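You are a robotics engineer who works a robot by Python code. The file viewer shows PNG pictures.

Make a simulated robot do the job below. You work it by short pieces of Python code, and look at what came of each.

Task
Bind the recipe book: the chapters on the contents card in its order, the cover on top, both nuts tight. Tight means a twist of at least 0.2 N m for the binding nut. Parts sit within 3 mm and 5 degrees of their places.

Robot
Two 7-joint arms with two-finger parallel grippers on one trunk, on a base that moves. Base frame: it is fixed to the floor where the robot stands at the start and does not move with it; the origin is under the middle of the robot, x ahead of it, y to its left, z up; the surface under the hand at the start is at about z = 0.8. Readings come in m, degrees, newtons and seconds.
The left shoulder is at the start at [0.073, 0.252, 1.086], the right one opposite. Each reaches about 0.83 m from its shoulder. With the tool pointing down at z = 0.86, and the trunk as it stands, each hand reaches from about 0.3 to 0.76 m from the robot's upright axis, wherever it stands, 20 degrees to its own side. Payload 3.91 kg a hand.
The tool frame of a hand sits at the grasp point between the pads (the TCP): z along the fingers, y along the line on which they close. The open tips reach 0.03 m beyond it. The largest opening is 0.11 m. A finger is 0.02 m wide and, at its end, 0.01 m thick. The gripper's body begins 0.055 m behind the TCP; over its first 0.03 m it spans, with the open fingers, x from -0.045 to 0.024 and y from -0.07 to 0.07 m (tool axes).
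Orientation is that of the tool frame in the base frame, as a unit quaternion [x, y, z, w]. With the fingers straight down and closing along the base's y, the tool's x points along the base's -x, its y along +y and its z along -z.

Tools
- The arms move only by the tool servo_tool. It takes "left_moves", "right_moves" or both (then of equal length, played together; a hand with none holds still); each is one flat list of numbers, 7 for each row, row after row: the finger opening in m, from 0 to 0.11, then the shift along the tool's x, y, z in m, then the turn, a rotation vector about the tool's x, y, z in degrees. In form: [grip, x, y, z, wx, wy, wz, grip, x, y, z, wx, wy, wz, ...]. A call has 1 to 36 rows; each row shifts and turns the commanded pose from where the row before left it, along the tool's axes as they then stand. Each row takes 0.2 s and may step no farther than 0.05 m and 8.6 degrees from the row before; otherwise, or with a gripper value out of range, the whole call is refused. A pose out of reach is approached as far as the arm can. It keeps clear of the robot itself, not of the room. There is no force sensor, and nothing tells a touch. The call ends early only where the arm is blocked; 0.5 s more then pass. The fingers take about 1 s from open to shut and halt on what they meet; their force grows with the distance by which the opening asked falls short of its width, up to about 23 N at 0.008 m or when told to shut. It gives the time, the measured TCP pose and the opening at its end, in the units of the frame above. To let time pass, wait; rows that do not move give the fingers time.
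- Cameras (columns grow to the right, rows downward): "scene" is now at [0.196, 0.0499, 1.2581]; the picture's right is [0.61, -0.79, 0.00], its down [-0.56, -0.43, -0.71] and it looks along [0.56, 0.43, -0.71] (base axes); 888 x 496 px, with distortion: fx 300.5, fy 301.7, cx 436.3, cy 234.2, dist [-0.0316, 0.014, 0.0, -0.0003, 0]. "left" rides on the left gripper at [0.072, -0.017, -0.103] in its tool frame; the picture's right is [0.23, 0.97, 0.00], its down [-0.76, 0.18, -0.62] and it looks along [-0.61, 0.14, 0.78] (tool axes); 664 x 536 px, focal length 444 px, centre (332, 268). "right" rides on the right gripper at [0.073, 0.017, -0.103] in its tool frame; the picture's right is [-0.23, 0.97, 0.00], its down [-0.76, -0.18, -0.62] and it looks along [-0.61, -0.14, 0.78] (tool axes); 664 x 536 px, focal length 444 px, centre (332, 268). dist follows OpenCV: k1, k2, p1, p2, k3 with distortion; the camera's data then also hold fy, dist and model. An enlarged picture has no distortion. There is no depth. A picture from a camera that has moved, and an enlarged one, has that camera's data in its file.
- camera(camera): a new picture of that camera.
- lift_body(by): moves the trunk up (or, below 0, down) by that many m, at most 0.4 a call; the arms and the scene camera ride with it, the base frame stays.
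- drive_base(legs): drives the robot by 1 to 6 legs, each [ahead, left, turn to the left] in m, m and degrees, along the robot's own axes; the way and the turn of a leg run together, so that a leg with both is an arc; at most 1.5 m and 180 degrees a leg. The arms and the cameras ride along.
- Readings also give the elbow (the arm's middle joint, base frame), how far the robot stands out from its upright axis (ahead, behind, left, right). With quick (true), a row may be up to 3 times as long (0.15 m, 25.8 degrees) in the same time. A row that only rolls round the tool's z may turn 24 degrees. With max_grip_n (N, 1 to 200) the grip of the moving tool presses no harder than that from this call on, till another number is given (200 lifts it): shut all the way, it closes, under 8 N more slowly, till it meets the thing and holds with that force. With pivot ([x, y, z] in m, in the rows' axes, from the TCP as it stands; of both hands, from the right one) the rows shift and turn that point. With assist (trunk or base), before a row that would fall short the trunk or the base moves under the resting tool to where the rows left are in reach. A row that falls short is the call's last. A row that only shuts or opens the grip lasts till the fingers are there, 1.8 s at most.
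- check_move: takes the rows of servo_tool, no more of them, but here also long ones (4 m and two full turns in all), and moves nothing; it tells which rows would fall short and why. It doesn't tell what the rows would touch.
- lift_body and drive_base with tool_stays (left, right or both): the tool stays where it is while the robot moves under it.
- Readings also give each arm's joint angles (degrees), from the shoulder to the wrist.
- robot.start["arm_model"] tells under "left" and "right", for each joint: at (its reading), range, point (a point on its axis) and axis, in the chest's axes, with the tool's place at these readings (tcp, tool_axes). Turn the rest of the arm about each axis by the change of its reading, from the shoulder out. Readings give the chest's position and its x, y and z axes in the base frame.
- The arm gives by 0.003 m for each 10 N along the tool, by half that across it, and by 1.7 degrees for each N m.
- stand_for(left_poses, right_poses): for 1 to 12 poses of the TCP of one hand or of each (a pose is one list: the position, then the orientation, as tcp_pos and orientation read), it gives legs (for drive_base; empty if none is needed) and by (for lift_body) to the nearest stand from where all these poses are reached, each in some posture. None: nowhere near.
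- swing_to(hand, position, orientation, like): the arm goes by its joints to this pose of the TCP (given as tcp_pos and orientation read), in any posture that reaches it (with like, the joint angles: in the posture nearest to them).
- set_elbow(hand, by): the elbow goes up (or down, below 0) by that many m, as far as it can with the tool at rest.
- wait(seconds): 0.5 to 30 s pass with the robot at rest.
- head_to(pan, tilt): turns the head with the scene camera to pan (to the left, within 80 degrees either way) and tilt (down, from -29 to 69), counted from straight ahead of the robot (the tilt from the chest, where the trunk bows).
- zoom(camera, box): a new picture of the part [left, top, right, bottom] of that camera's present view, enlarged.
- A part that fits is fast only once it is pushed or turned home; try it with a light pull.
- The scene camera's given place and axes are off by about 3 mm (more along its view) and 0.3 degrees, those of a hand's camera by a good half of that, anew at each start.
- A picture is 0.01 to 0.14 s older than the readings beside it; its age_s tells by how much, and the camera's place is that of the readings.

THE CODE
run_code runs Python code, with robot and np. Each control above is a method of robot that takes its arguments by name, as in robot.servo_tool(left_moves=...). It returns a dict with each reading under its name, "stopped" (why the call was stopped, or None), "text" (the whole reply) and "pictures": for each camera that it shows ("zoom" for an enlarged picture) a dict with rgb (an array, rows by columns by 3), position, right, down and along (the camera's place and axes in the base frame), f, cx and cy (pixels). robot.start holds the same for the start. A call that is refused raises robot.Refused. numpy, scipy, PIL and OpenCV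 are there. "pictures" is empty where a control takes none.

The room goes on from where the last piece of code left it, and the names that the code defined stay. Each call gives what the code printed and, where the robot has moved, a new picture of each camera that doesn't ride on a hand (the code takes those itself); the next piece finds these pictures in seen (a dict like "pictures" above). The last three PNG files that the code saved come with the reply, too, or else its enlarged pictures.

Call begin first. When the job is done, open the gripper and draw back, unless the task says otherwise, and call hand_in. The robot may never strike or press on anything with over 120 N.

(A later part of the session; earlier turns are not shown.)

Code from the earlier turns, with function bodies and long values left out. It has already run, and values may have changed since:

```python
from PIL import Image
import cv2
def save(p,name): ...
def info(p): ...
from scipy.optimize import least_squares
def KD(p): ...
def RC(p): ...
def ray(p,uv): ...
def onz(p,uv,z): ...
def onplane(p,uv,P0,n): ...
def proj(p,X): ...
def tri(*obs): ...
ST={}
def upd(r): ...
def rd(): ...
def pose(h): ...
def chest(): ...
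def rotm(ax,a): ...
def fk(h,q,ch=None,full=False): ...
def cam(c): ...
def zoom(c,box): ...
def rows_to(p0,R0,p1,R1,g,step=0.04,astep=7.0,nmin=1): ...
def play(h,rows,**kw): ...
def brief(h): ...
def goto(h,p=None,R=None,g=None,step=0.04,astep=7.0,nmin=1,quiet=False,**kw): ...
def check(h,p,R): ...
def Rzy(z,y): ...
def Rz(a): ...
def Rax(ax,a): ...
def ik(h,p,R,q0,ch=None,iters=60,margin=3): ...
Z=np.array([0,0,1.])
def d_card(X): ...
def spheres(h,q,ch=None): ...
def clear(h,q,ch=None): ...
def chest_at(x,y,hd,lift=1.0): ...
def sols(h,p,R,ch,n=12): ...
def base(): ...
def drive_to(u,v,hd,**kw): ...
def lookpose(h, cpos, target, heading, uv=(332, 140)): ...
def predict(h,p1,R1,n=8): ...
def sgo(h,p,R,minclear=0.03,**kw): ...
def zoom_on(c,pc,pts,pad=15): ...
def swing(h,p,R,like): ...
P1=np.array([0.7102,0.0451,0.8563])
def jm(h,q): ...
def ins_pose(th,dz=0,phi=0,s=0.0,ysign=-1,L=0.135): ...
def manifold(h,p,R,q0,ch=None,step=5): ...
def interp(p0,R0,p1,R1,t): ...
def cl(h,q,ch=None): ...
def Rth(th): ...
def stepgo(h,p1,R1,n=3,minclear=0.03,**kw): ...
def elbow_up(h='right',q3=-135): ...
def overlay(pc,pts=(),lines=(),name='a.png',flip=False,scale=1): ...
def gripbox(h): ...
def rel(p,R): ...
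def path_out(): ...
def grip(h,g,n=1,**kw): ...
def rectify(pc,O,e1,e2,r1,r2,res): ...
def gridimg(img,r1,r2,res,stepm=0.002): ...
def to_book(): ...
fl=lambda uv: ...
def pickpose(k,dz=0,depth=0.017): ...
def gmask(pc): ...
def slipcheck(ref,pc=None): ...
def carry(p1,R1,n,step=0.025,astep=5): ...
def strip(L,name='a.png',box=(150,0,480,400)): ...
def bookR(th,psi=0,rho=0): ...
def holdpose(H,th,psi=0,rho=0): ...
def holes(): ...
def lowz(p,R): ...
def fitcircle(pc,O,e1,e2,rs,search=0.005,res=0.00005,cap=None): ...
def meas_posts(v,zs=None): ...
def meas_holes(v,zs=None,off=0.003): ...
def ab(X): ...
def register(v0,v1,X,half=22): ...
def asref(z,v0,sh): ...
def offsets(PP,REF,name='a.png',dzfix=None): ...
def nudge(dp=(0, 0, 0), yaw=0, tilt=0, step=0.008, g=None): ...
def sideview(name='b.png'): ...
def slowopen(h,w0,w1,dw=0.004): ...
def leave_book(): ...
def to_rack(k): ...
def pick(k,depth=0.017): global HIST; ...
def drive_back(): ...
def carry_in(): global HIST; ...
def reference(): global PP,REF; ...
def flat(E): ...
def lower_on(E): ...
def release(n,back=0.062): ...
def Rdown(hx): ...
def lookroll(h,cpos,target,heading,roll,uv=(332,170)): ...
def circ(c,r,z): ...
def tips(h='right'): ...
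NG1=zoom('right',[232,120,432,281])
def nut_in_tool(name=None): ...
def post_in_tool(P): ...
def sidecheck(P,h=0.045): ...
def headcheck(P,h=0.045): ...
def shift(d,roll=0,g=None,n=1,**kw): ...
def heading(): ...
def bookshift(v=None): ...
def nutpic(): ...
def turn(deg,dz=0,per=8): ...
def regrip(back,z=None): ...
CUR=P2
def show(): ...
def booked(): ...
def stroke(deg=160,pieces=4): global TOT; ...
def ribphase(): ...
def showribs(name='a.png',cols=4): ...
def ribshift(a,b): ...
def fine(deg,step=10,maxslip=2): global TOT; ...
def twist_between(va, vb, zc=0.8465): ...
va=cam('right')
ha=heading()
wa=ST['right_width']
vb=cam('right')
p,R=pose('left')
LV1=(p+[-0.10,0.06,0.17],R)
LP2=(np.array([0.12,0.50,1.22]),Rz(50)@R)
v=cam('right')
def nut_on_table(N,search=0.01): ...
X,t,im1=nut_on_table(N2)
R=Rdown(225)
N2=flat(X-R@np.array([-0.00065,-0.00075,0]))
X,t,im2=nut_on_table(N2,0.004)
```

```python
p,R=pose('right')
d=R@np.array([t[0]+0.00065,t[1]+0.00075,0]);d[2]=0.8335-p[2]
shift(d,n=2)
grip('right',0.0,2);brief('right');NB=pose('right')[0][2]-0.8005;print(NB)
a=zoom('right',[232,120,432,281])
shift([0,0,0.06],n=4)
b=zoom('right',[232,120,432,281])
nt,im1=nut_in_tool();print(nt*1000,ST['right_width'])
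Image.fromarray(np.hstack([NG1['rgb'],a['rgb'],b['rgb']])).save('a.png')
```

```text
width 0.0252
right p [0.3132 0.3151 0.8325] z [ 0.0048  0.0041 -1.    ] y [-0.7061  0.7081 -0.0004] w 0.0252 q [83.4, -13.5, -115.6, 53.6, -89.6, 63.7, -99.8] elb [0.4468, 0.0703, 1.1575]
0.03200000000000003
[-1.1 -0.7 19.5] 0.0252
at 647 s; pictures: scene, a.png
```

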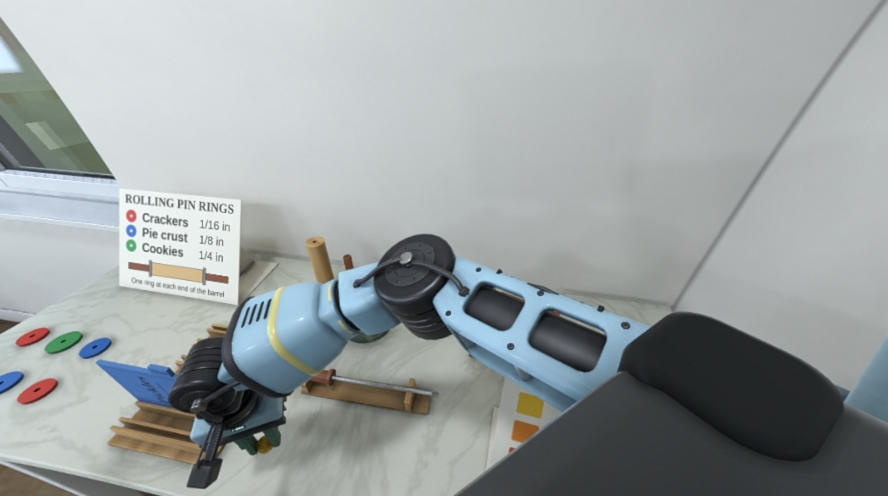

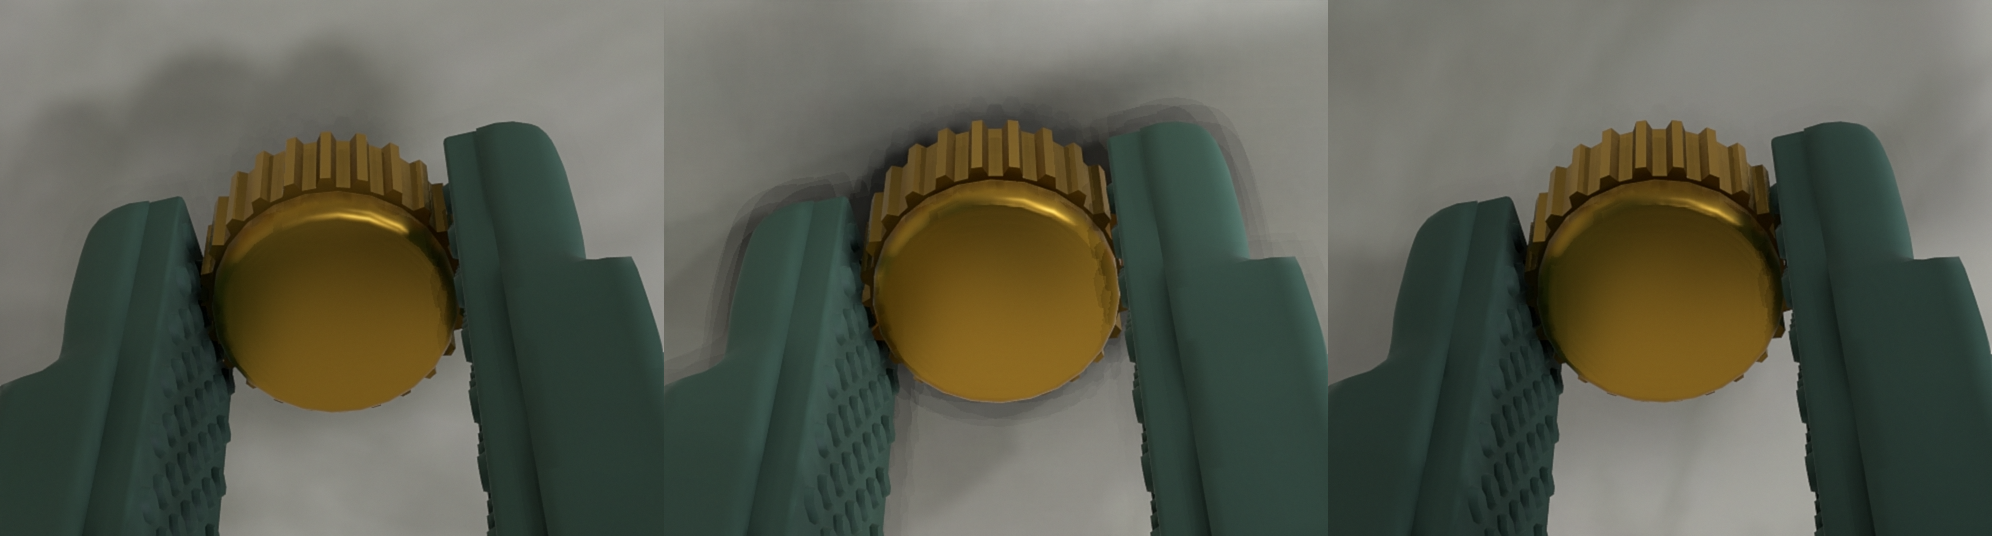

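```python
p,R=pose('right')
ok=sgo('right',(p[0],p[1],0.95),Rdown(225),quiet=True,step=0.025) and sgo('right',(0.55,0.2,0.96),Rdown(222),quiet=True,step=0.025)
print(ST['right_width'])
ok=ok and sgo('right',[P1[0],P1[1],0.935],Rdown(220),step=0.025)
LV=lookroll('left',(0.42,0.24,1.00),(0.72,0.06,0.84),150,-90,uv=(332,150))
sgo('left',*LV1);sgo('left',*LV);brief('left')
def nut_in_tool():
    v=cam('right');p,R=pose('right');z=zoom('right',[232,120,432,281])
    X,r,im=fitcircle(z,p+R@[0,0,NB-0.0145],R[:,1],-R[:,0],[0.0118,0.012,0.0122],0.003,res=0.0001)
    return R.T@(X-p),im
nt,im1=nut_in_tool();pt,X,im2=post_in_tool(P1)
print('nut',nt*1000,'post',pt*1000,X)
Image.fromarray(np.hstack([im1,im2])).save('a.png');save(cam('left'),'c.png')
```

```text
clear {'card': 0.14, 'rwall': 0.288, 'bwall': 0.348}
  clear {'card': 0.121, 'rwall': 0.286, 'bwall': 0.224}
0.0252
right err mm [ 0.1 -2.1  1.7] deg [ 0.08 -0.22 -0.23] q [104.8, 58.9, -121.4, 97.4, -90.3, 63.8, -127.2] w 0.0252
  clear {'card': 0.083, 'rwall': 0.201, 'bwall': 0.134}
left err mm [-1.6  2.3 -1.6] deg [ 0.13  0.24 -0.  ] q [60.7, 23.2, -52.0, 118.8, 44.5, -65.3, -85.2] w 0.1101
  clear {'card': 0.301, 'rwall': 0.672, 'bwall': 0.43}
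left err mm [2.2 0.4 0.5] deg [-0.15 -0.18 -0.07] q [44.1, 8.7, -65.7, 98.1, 23.0, -42.2, -86.9] w 0.1101
  clear {'card': 0.141, 'rwall': 0.651, 'bwall': 0.379}
left p [0.5097 0.1588 0.9547] z [ 0.8867 -0.0769 -0.4559] y [ 0.426  -0.2475  0.8702] w 0.1101 q [44.1, 8.7, -65.7, 98.1, 23.0, -42.2, -86.9] elb [0.0409, 0.2375, 0.9944]
nut [ 1.1  0.1 17.5] post [-1.8145  1.3344 77.9023] [0.7103 0.0462 0.857 ]
at 657 s; pictures: scene, a.png, c.png
```

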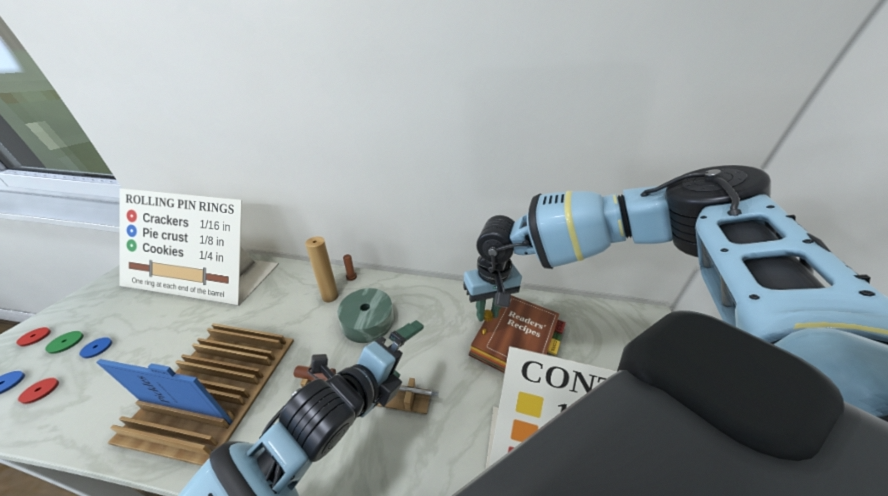

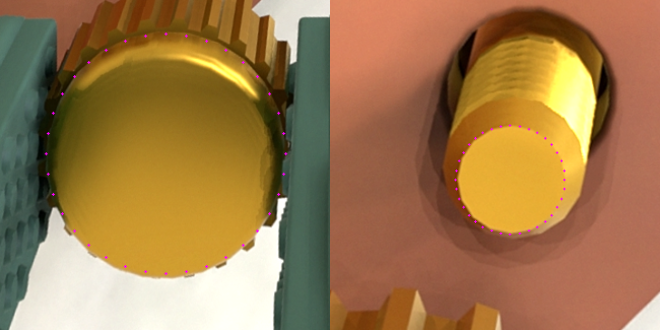

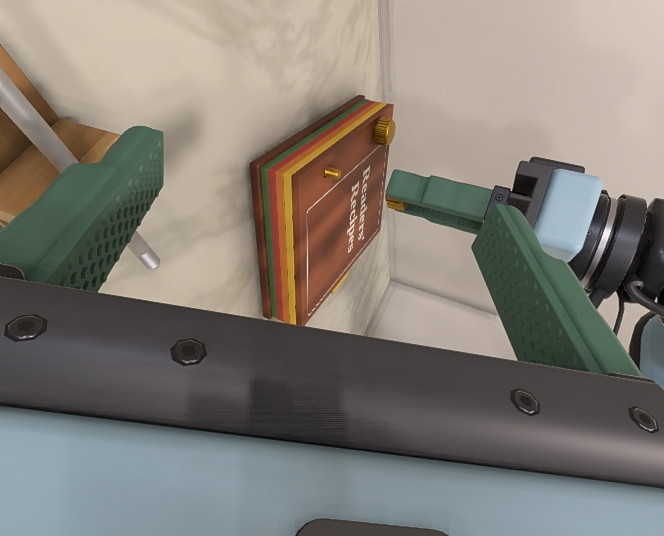

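```python
CUR=P1
p,R=pose('right')
d=R@np.array([-0.0023,0.0012,0]);d[2]=0.857+NB+0.012-p[2]
shift(d,n=4)
s0=sidecheck(P1)
shift([0,0,0],roll=40,n=4)
Image.fromarray(np.hstack([s0,sidecheck(P1),headcheck(P1,0.035)[:550].copy() if False else np.vstack([headcheck(P1,0.03),np.zeros((150,500,3),np.uint8)])])).save('a.png');brief('right')
```

```text
head view heading 10.965706065690846
right p [0.7107 0.0459 0.9005] z [ 0.002  0.004 -1.   ] y [0.006 1.    0.004] w 0.0252 q [99.8, 56.6, -121.4, 93.7, -91.3, 59.7, -87.6] elb [0.6897, -0.2191, 1.2464]
at 660 s; pictures: scene, a.png
```

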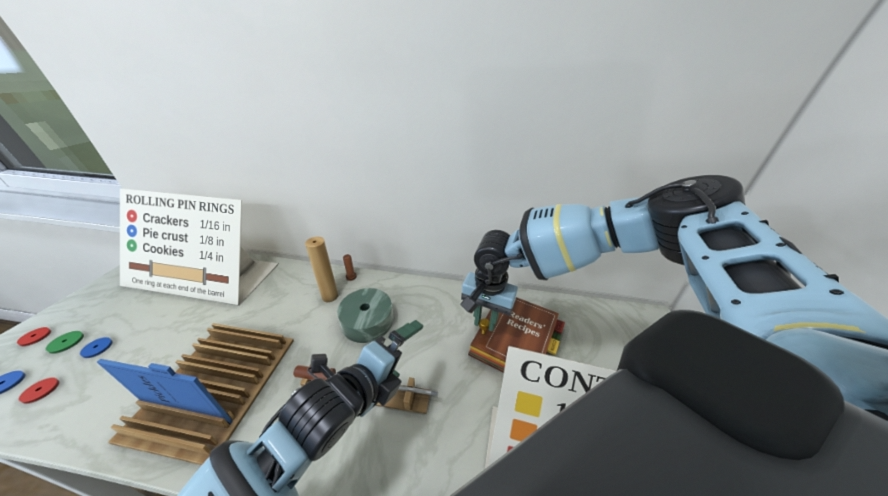

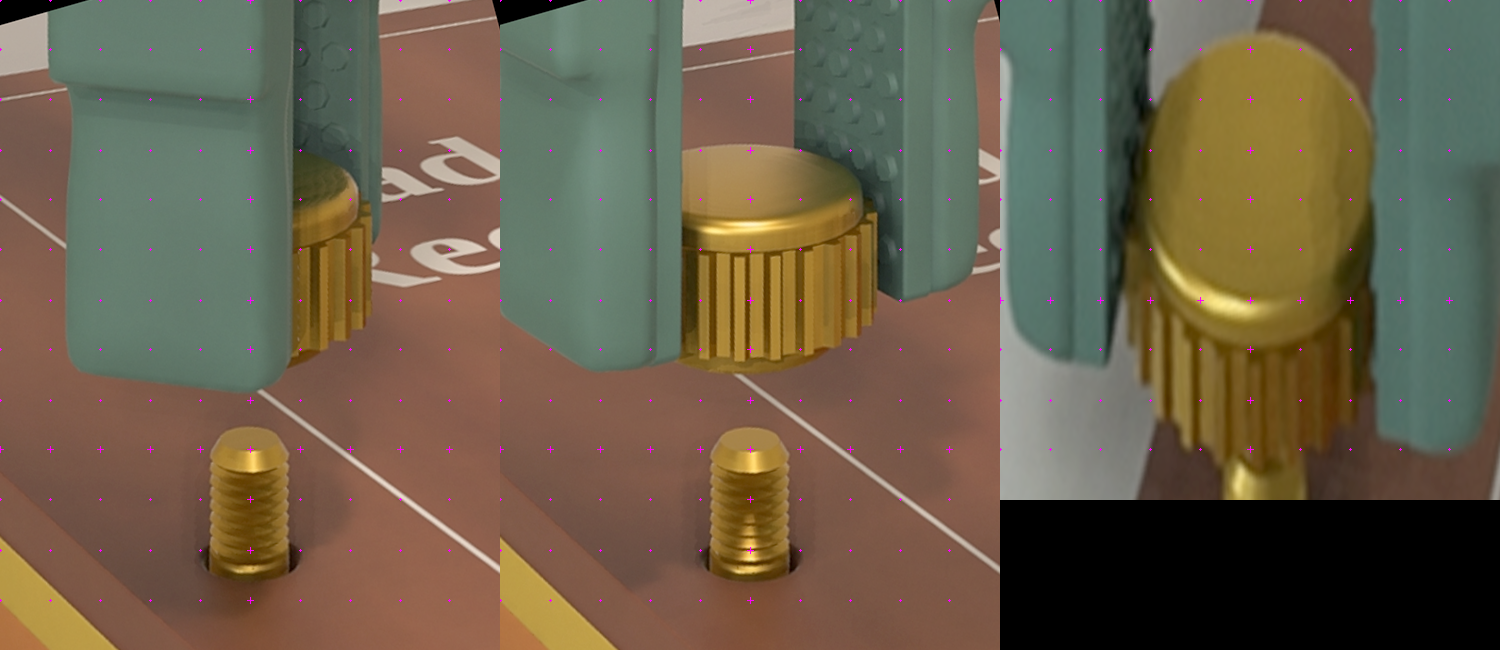

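```python
ims=[]
for d in([-0.0001,-0.0005,-0.008],[0,0,-0.004],[0,0,-0.003],[0,0,-0.002],[0,0,-0.0015],[0,0,-0.0015]):
    shift(d,n=3);p,R=pose('right');print(p,'nut bottom over post top mm',round((p[2]-NB-0.857)*1000,1),ST['right_width'])
    ims.append(sidecheck(P1,0.03))
Image.fromarray(np.vstack([np.hstack(ims[:3]),np.hstack(ims[3:])])).save('a.png')
```

```text
[0.71   0.0469 0.8935] nut bottom over post top mm 4.5 0.0252
[0.7127 0.0462 0.8897] nut bottom over post top mm 0.7 0.0252
[0.7123 0.0469 0.8866] nut bottom over post top mm -2.4 0.0252
[0.7112 0.0464 0.8826] nut bottom over post top mm -6.4 0.0252
[0.7112 0.0464 0.8825] nut bottom over post top mm -6.5 0.0252
[0.7112 0.0464 0.8825] nut bottom over post top mm -6.5 0.0252
at 665 s; pictures: scene, a.png
```

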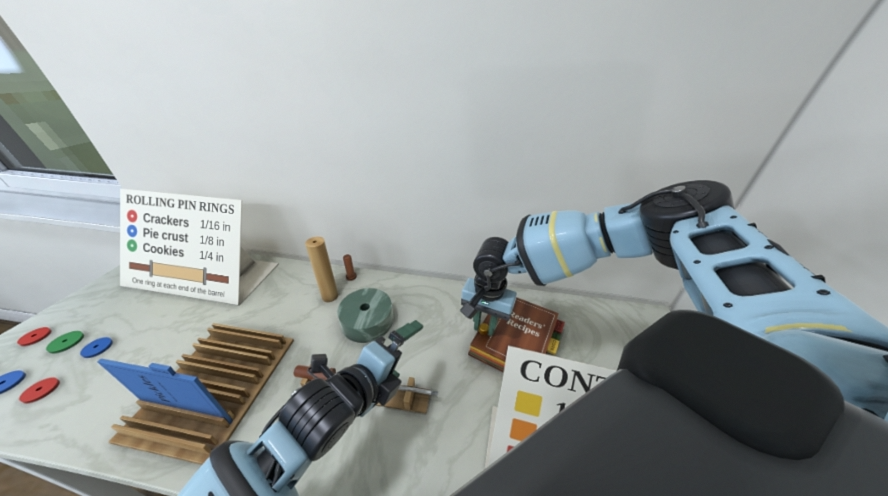

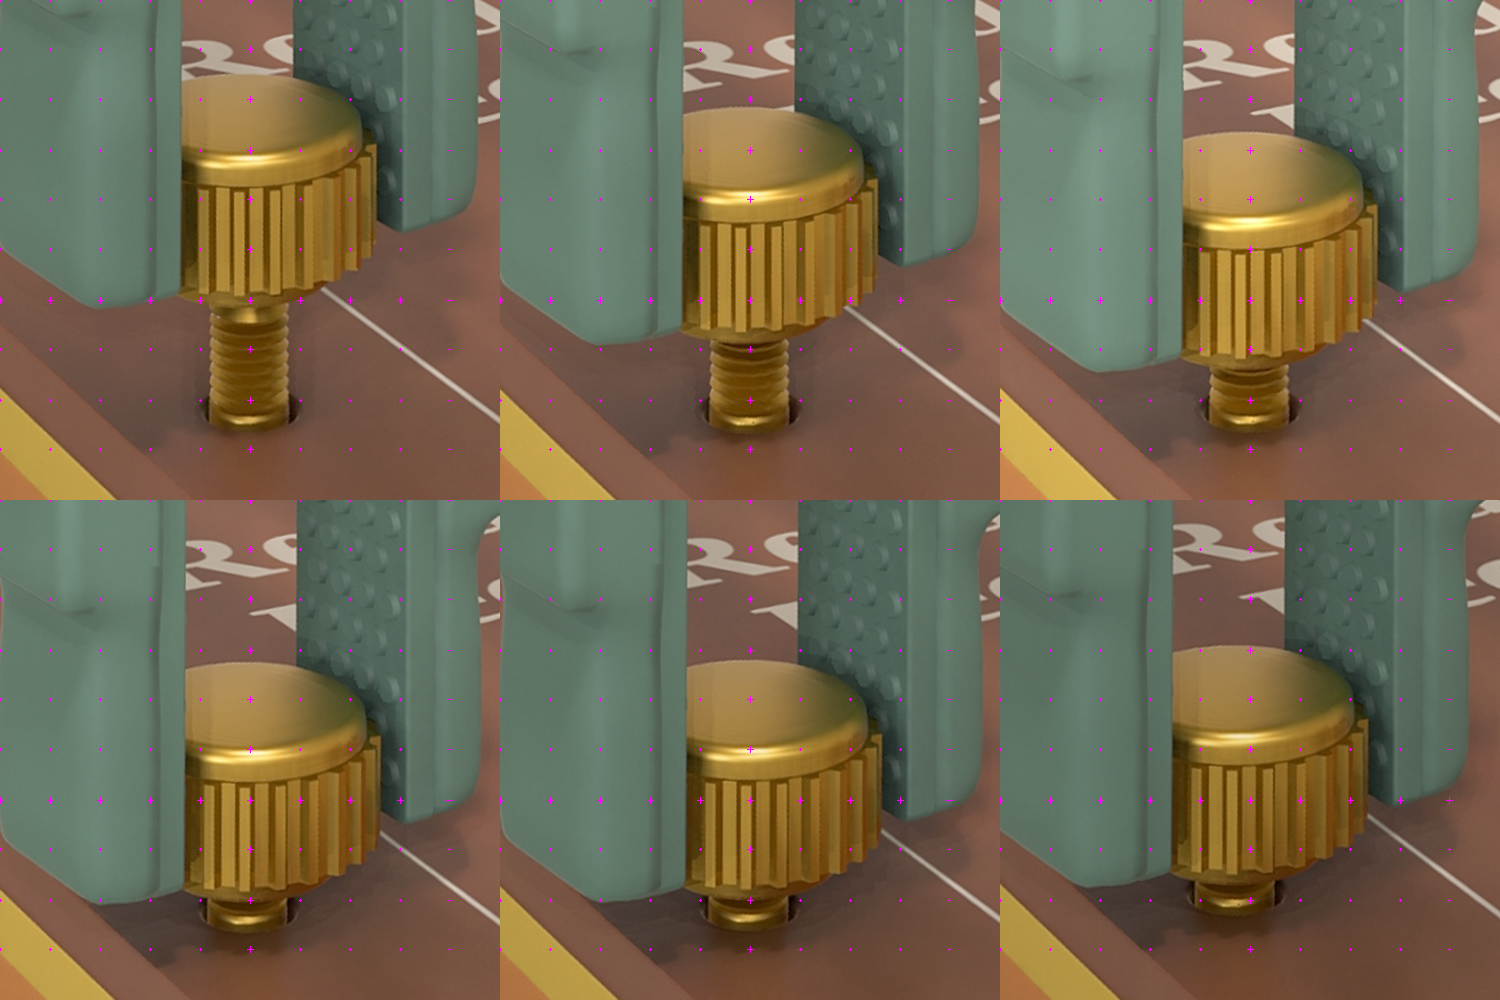

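```python
BREF=cam('left')
def bookshift(v=None):
    v=v or cam('left');out=[]
    for uv,half in(((378,122),20),((266,172),20)):
        f=lambda q:cv2.GaussianBlur(cv2.cvtColor(q['rgb'],cv2.COLOR_RGB2GRAY).astype(np.float32),(0,0),1.0)[uv[1]-half:uv[1]+half,uv[0]-half:uv[0]+half]
        M=np.eye(2,3,dtype=np.float32)
        try: cc,M=cv2.findTransformECC(f(BREF),f(v),M,cv2.MOTION_TRANSLATION,(3,100,1e-6),None,1);out.append(np.round(M[:,2],1))
        except Exception as e: out.append(None)
    return out
def booked():
    b=bookshift();return b[1] is None or np.abs(b[1]).max()>4
A1=[nutpic()];A2=[]
for i in range(3):
    turn(40);A1.append(nutpic()) if i else A2.append(sidecheck(P1,0.03))
TOT=120
shift([0,0,0.0025],n=2)
for k in range(2):
    regrip(160,-0.0003);A1.append(nutpic())
    if not stroke(): break
show();print(TOT);print(cl('right',ST['right_joint angles']))
```

```text
hd 140.1 p [0.711  0.0459 0.8823] w 0.0252 book [array([-0.3,  0.2], dtype=float32), array([-0.2,  0.2], dtype=float32)] None
hd 100.1 p [0.7097 0.046  0.8836] w 0.0252 book [array([-0.4,  0.2], dtype=float32), array([-0.3, -0.1], dtype=float32)] None
hd 60.2 p [0.7099 0.0465 0.8832] w 0.025 book [array([-0.4,  0.2], dtype=float32), array([-0.6,  0.2], dtype=float32)] None
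width 0.04
width 0.025
hd 179.8 p [0.7116 0.044  0.8823] w 0.025 book [array([0.3, 1. ], dtype=float32), array([0.6, 0.6], dtype=float32)] None
hd 139.7 p [0.7115 0.047  0.883 ] w 0.025 book [array([0.2, 0.8], dtype=float32), array([ 0.6, -0.1], dtype=float32)] None
hd 99.7 p [0.7111 0.0468 0.8828] w 0.025 book [array([-0.1,  1. ], dtype=float32), array([0.2, 0.3], dtype=float32)] None
hd 59.6 p [0.7112 0.0474 0.8827] w 0.025 book [array([1. , 0.4], dtype=float32), array([ 1.4, -1.2], dtype=float32)] None
width 0.0402
width 0.0245
hd 179.7 p [0.7109 0.0465 0.8846] w 0.0245 book [array([0.3, 1. ], dtype=float32), array([ 1.1, -0.7], dtype=float32)] None
hd 139.6 p [0.7106 0.0474 0.8845] w 0.0245 book [array([0.8, 0.7], dtype=float32), array([ 1.4, -0.9], dtype=float32)] None
hd 100.0 p [0.711  0.0474 0.8844] w 0.0245 book [array([0.5, 1.1], dtype=float32), array([ 1.1, -0.5], dtype=float32)] None
hd 60.0 p [0.7103 0.0466 0.8841] w 0.0245 book [array([0.7, 0.9], dtype=float32), array([ 1.3, -0.6], dtype=float32)] None
440.0
{'card': 0.108, 'rwall': 0.22, 'bwall': 0.114}
at 687 s; pictures: scene, a.png, b.png
```

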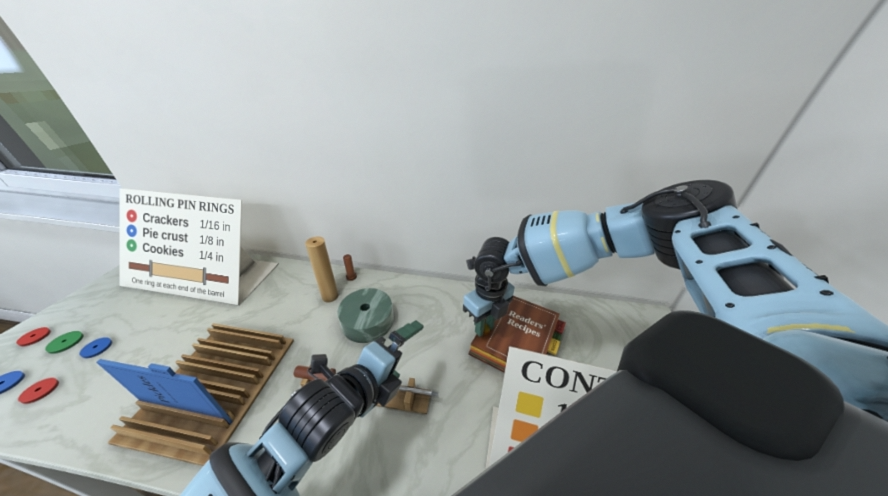

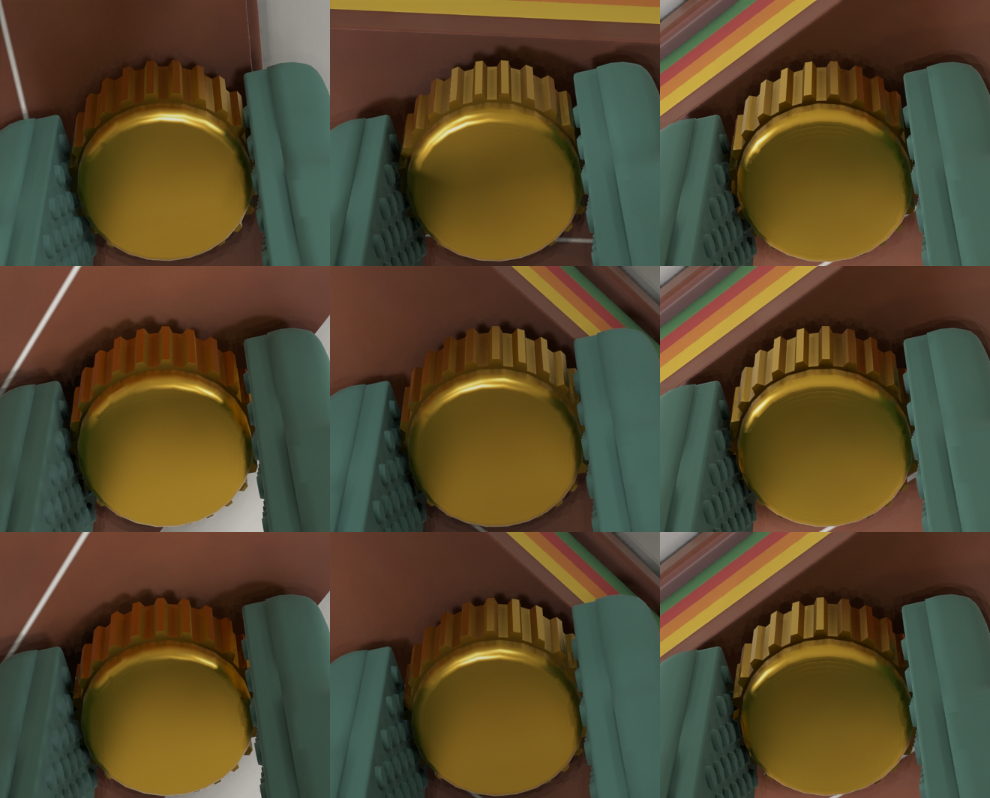

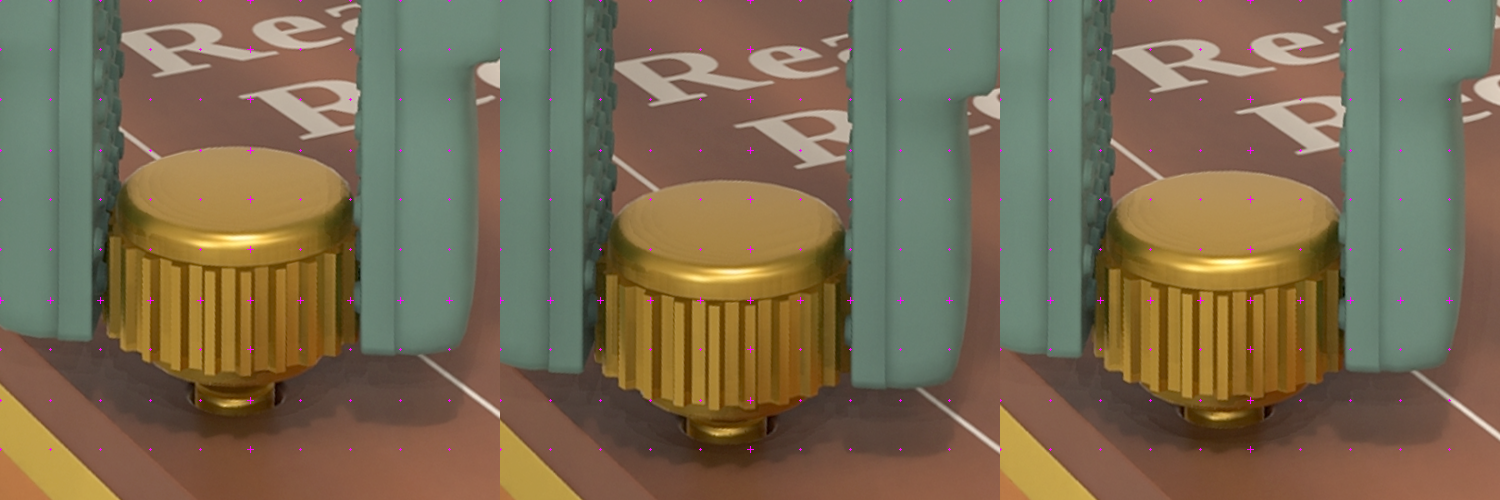

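```python
A1=[];A2=[]
for k in range(4):
    regrip(160,-0.0012 if k==0 else -0.0002);A1.append(nutpic())
    if not stroke(): break
show();print(TOT)
```

```text
width 0.0404
width 0.0251
hd 179.8 p [0.7102 0.0474 0.8831] w 0.0249 book [array([0.8, 1. ], dtype=float32), array([ 1.4, -0.2], dtype=float32)] None
hd 139.5 p [0.7108 0.0477 0.8825] w 0.0249 book [array([0.5, 1. ], dtype=float32), array([ 1.1, -0.2], dtype=float32)] None
hd 100.0 p [0.7112 0.0478 0.8824] w 0.0249 book [array([0.6, 0.9], dtype=float32), array([ 1.3, -0.5], dtype=float32)] None
hd 59.6 p [0.7114 0.0472 0.8821] w 0.0249 book [array([0.6, 1.4], dtype=float32), array([ 1.1, -0.1], dtype=float32)] None
width 0.0399
width 0.0252
hd 179.7 p [0.7113 0.0466 0.8822] w 0.0252 book [array([0.9, 0.9], dtype=float32), array([ 1.3, -0.4], dtype=float32)] None
hd 139.7 p [0.7113 0.0468 0.882 ] w 0.0252 book [array([0.7, 0.8], dtype=float32), array([ 1.4, -0.6], dtype=float32)] None
hd 99.7 p [0.7116 0.0468 0.8819] w 0.0252 book [array([1., 1.], dtype=float32), array([ 1.6, -0.8], dtype=float32)] None
hd 59.5 p [0.7113 0.0466 0.8828] w 0.0252 book [array([0.1, 1.6], dtype=float32), array([0.9, 0.4], dtype=float32)] None
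width 0.04
width 0.0246
hd 179.7 p [0.7106 0.0464 0.8824] w 0.0246 book [array([0.7, 1. ], dtype=float32), array([ 1.2, -0.1], dtype=float32)] None
hd 139.9 p [0.7107 0.0487 0.8832] w 0.0246 book [array([0.6, 1.3], dtype=float32), array([1.3, 0.3], dtype=float32)] None
hd 99.4 p [0.7109 0.0488 0.8831] w 0.0246 book [array([0.6, 1.4], dtype=float32), array([1.2, 0.3], dtype=float32)] None
hd 59.9 p [0.712  0.0468 0.8821] w 0.0246 book [array([0.7, 1.4], dtype=float32), array([1.3, 0.4], dtype=float32)] None
width 0.0408
width 0.025
hd 179.7 p [0.7111 0.047  0.8829] w 0.0248 book [array([1.1, 1. ], dtype=float32), array([ 1.7, -0.2], dtype=float32)] None
hd 139.8 p [0.7111 0.0471 0.8828] w 0.0248 book [array([0.6, 1.2], dtype=float32), array([1.2, 0.2], dtype=float32)] None
hd 99.7 p [0.7112 0.0472 0.8827] w 0.0248 book [array([-0.5,  1.4], dtype=float32), array([0.2, 0.3], dtype=float32)] None
hd 59.7 p [0.7113 0.0472 0.8825] w 0.0248 book [array([0.2, 1.6], dtype=float32), array([1. , 0.4], dtype=float32)] None
1080.0
at 722 s; pictures: scene, a.png, b.png
```

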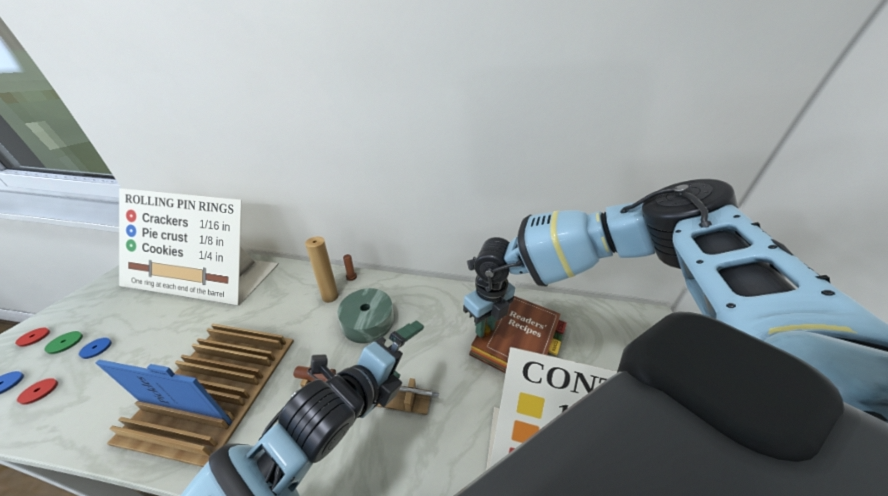

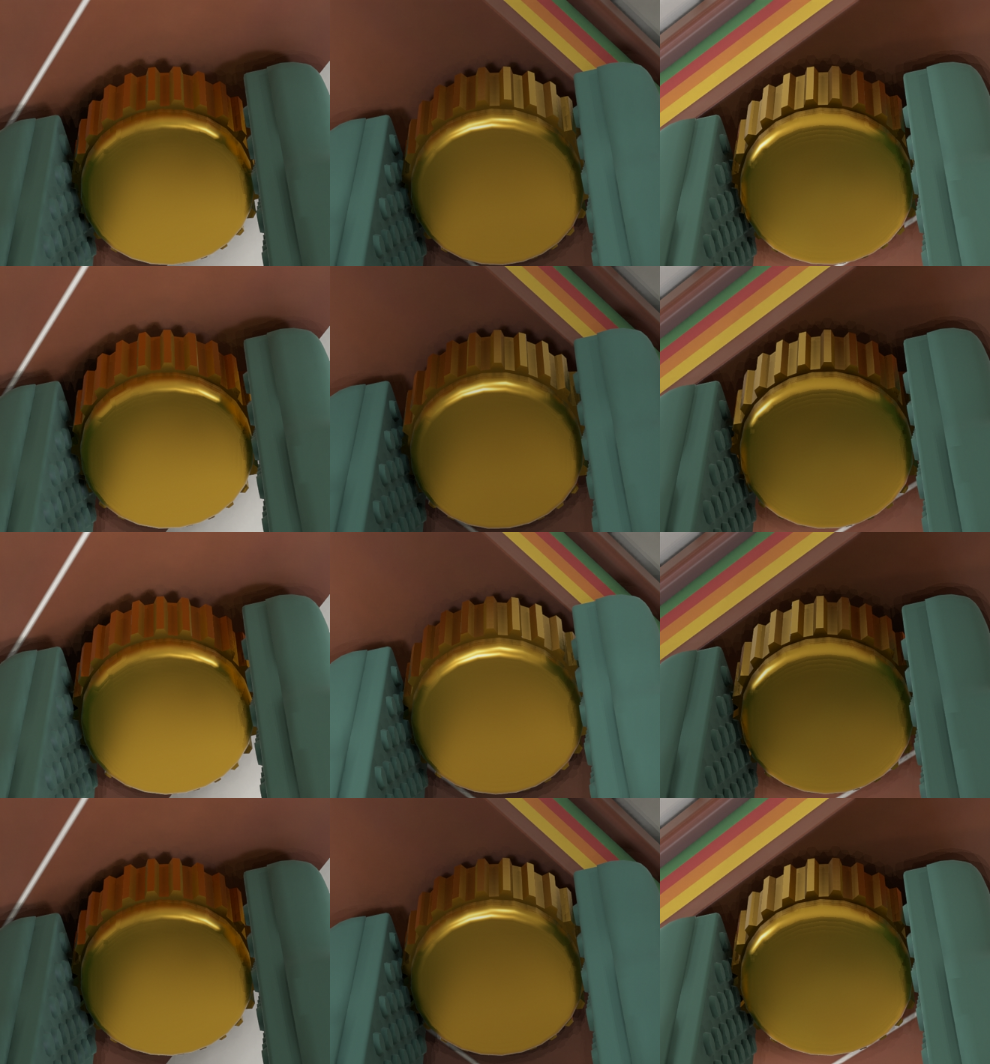

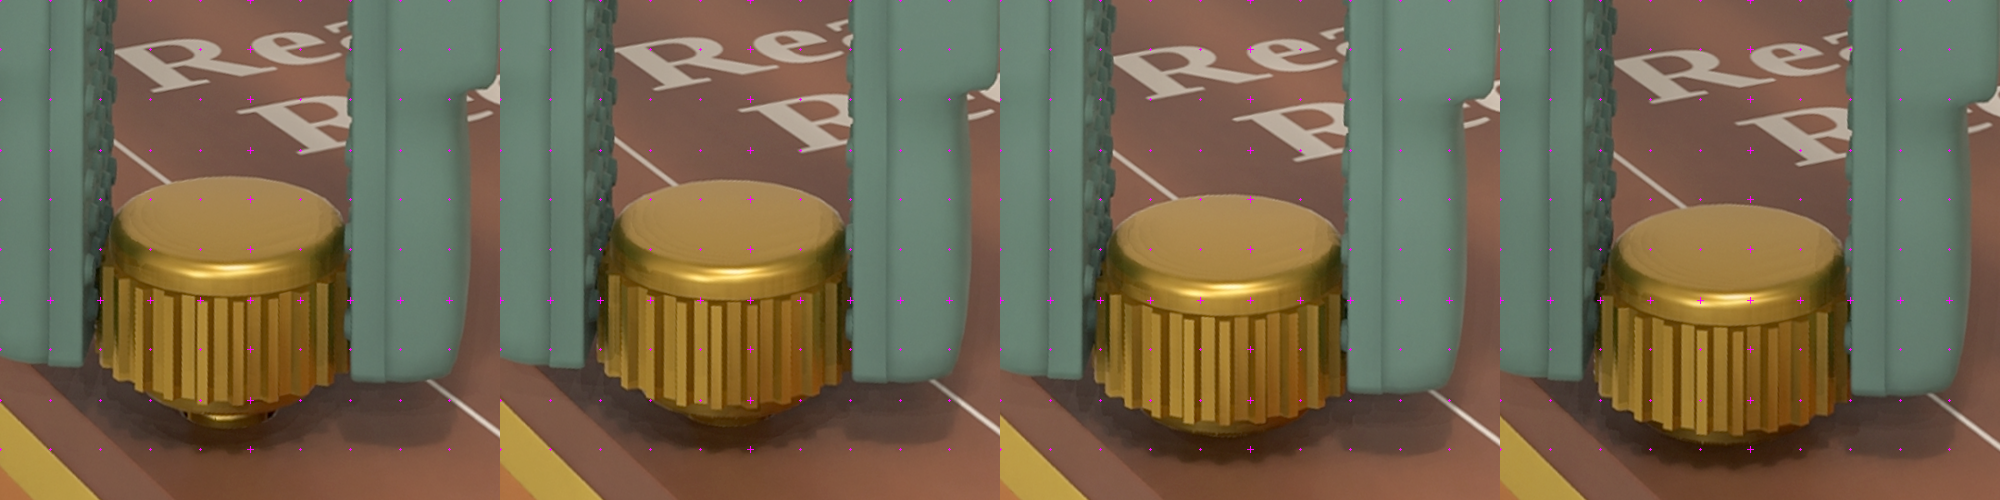

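```python
A1=[];A2=[]
regrip(160,-0.002);A1.append(nutpic());ok=stroke();show()
if ok:
    regrip(160,0.0);RB=[];ok=fine(160,maxslip=4);showribs('c.png')
print(TOT)
```

```text
width 0.0398
width 0.0251
hd 179.5 p [0.711  0.0465 0.8811] w 0.0251 book [array([0.6, 1. ], dtype=float32), array([ 1.2, -0. ], dtype=float32)] None
hd 139.6 p [0.7109 0.0467 0.8809] w 0.0251 book [array([0.4, 1.4], dtype=float32), array([1. , 0.2], dtype=float32)] None
hd 99.6 p [0.7105 0.0461 0.8796] w 0.0251 book [array([0.7, 1.2], dtype=float32), array([ 1.3, -0. ], dtype=float32)] None
hd 59.5 p [0.7106 0.046  0.8795] w 0.0251 book [array([0.7, 1.2], dtype=float32), array([1.3, 0.1], dtype=float32)] None
width 0.04
width 0.0247
hd 209.8 p [0.7127 0.0456 0.8803] w 0.0247 book [array([0.7, 1.1], dtype=float32), array([ 1.3, -0. ], dtype=float32)] None
   rib shift px 0 0.85
hd 199.7 p [0.7127 0.0456 0.8803] w 0.0247 book [array([0.6, 1.1], dtype=float32), array([ 1.3, -0.1], dtype=float32)] None
   rib shift px 0 0.86
hd 189.8 p [0.7127 0.0457 0.8803] w 0.0247 book [array([0.7, 1.4], dtype=float32), array([1.4, 0.3], dtype=float32)] None
   rib shift px 0 0.89
hd 179.8 p [0.7127 0.0457 0.8802] w 0.0247 book [array([0.7, 1.3], dtype=float32), array([1.4, 0.3], dtype=float32)] None
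   rib shift px 0 0.77
hd 169.7 p [0.7126 0.0458 0.8802] w 0.0247 book [array([0.2, 1.3], dtype=float32), array([0.8, 0.1], dtype=float32)] None
   rib shift px 0 0.77
hd 159.9 p [0.7126 0.0458 0.8802] w 0.0247 book [array([0.6, 1. ], dtype=float32), array([ 1.2, -0. ], dtype=float32)] None
   rib shift px 0 0.85
hd 149.7 p [0.711  0.0457 0.8793] w 0.0247 book [array([0.7, 1. ], dtype=float32), array([ 1.2, -0.1], dtype=float32)] None
   rib shift px 0 0.9
hd 139.9 p [0.7111 0.0458 0.8793] w 0.0247 book [array([0.6, 1.1], dtype=float32), array([ 1.2, -0.1], dtype=float32)] None
   rib shift px 0 0.95
hd 129.8 p [0.7111 0.0458 0.8793] w 0.0247 book [array([0.7, 1.5], dtype=float32), array([1.5, 0.3], dtype=float32)] None
   rib shift px 0 0.93
hd 119.7 p [0.7112 0.0458 0.8792] w 0.0247 book [array([0.3, 1.4], dtype=float32), array([1.2, 0.2], dtype=float32)] None
   rib shift px 0 0.95
hd 109.6 p [0.7112 0.0459 0.8792] w 0.0247 book [array([0.7, 1. ], dtype=float32), array([ 1.3, -0.1], dtype=float32)] None
   rib shift px 0 0.96
hd 99.8 p [0.7112 0.0459 0.8792] w 0.0247 book [array([0.6, 1.2], dtype=float32), array([1.3, 0.1], dtype=float32)] None
   rib shift px 0 0.97
hd 90.0 p [0.7113 0.0459 0.8791] w 0.0247 book [array([0.3, 1.6], dtype=float32), array([1.3, 0.3], dtype=float32)] None
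   rib shift px 0 0.97
hd 80.0 p [0.7114 0.0459 0.8791] w 0.0247 book [array([0.4, 1.7], dtype=float32), array([1.3, 0.4], dtype=float32)] None
   rib shift px 0 0.94
hd 70.0 p [0.7115 0.0459 0.8791] w 0.0247 book [array([0.4, 1.4], dtype=float32), array([1.3, 0.1], dtype=float32)] None
   rib shift px 0 0.95
hd 60.0 p [0.7115 0.0458 0.8791] w 0.0247 book [array([0.6, 1.4], dtype=float32), array([1.3, 0.1], dtype=float32)] None
   rib shift px 0 0.96
1400.0
at 745 s; pictures: scene, a.png, b.png, c.png
```

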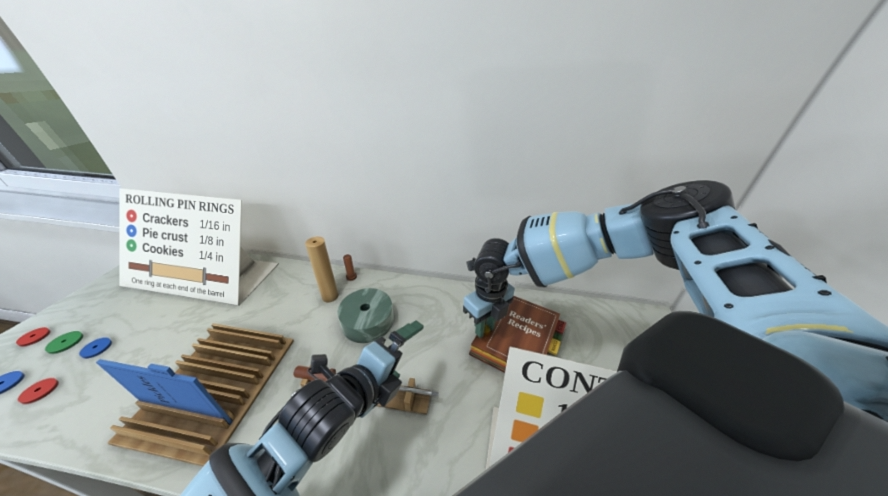

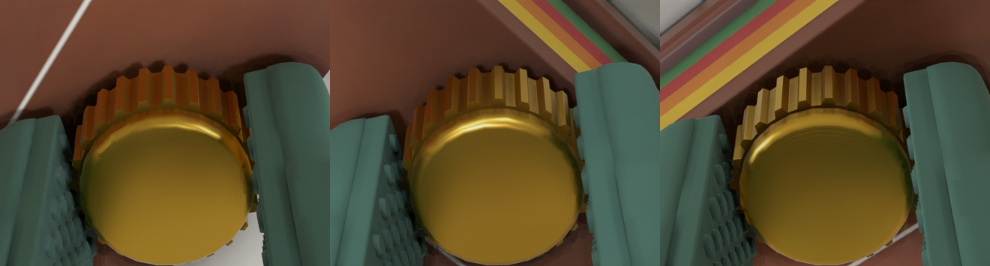

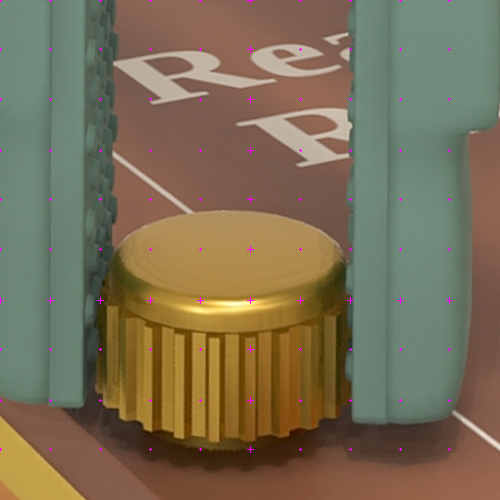

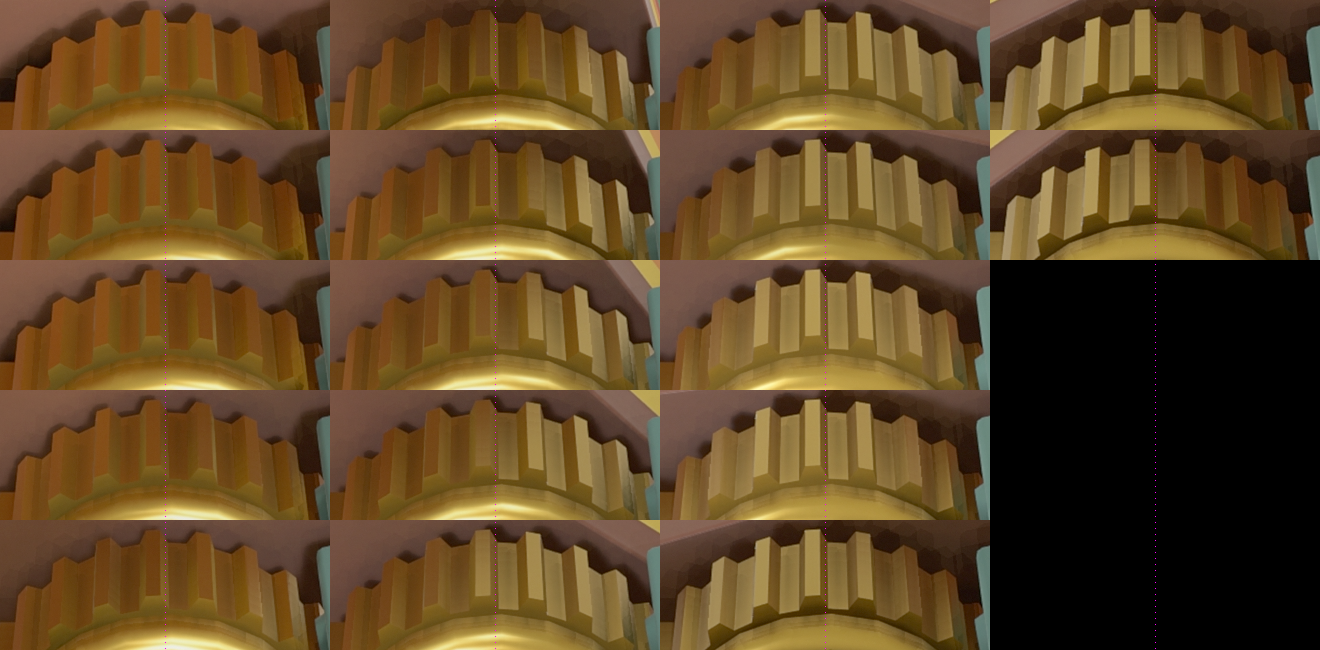

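```python
va=cam('right');grip('right',0.040);vb=cam('right');print('spring-back',twist_between(va,vb))
shift([0,0,0],roll=-160,n=8);grip('right',0.0)
RB=[];ok=fine(160,maxslip=5);showribs('c.png');print(TOT)
va=cam('right');grip('right',0.040);vb=cam('right');print('spring-back',twist_between(va,vb))
save(cam('left'),'b.png')
```

```text
width 0.0407
spring-back (array([ 0.231,  0.278,  0.665, -0.04 ]), 24280)
width 0.0251
hd 210.0 p [0.7114 0.0462 0.8812] w 0.0247 book [array([0.7, 1.1], dtype=float32), array([ 1.3, -0. ], dtype=float32)] None
   rib shift px -24 0.44
hd 200.1 p [0.7112 0.0461 0.8812] w 0.0244 book [array([0.6, 1.3], dtype=float32), array([1.3, 0.2], dtype=float32)] None
   rib shift px -3 0.69
hd 190.0 p [0.7113 0.046  0.8812] w 0.0244 book [array([0.3, 1.4], dtype=float32), array([1.1, 0.1], dtype=float32)] None
   rib shift px -2 0.82
hd 180.1 p [0.7113 0.046  0.8811] w 0.0244 book [array([0.6, 1. ], dtype=float32), array([ 1.3, -0.1], dtype=float32)] None
   rib shift px 0 0.75
hd 170.4 p [0.7113 0.0459 0.8811] w 0.0244 book [array([0.6, 1.1], dtype=float32), array([ 1.2, -0. ], dtype=float32)] None
   rib shift px -1 0.78
hd 160.2 p [0.7112 0.0459 0.8811] w 0.0244 book [array([0.7, 1.1], dtype=float32), array([1.3, 0.1], dtype=float32)] None
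   rib shift px -2 0.84
hd 150.0 p [0.7111 0.046  0.8811] w 0.0244 book [array([0.6, 1.1], dtype=float32), array([ 1.2, -0.1], dtype=float32)] None
   rib shift px -2 0.86
hd 140.1 p [0.7111 0.046  0.8811] w 0.0244 book [array([0.6, 1.1], dtype=float32), array([ 1.3, -0.1], dtype=float32)] None
   rib shift px -2 0.93
hd 130.2 p [0.7111 0.046  0.881 ] w 0.0244 book [array([0.6, 1.1], dtype=float32), array([ 1.3, -0.1], dtype=float32)] None
   rib shift px -1 0.94
hd 120.1 p [0.7111 0.0461 0.881 ] w 0.0244 book [array([0.6, 1.1], dtype=float32), array([ 1.3, -0. ], dtype=float32)] None
   rib shift px -1 0.94
hd 110.1 p [0.711  0.0462 0.881 ] w 0.0244 book [array([0.6, 1.1], dtype=float32), array([ 1.2, -0.1], dtype=float32)] None
   rib shift px -1 0.95
hd 100.1 p [0.7111 0.0462 0.881 ] w 0.0245 book [array([0.6, 1.3], dtype=float32), array([1.3, 0.1], dtype=float32)] None
   rib shift px -7 0.89
hd 90.0 p [0.7111 0.0463 0.881 ] w 0.0253 book [array([0.4, 1.3], dtype=float32), array([ 1.3, -0.1], dtype=float32)] None
   rib shift px 16 0.67
hd 79.7 p [0.7111 0.046  0.8809] w 0.0247 book [array([0. , 1.4], dtype=float32), array([0.8, 0. ], dtype=float32)] None
   rib shift px 15 0.67
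hd 70.2 p [0.7111 0.0461 0.8809] w 0.0247 book [array([0.4, 1.3], dtype=float32), array([ 1.2, -0.1], dtype=float32)] None
   rib shift px 20 0.63
SLIP
1550.0
width 0.0395
spring-back (array([ 0.759, -0.035, -0.042, -0.101]), 23534)
at 760 s; pictures: scene, c.png, b.png
```

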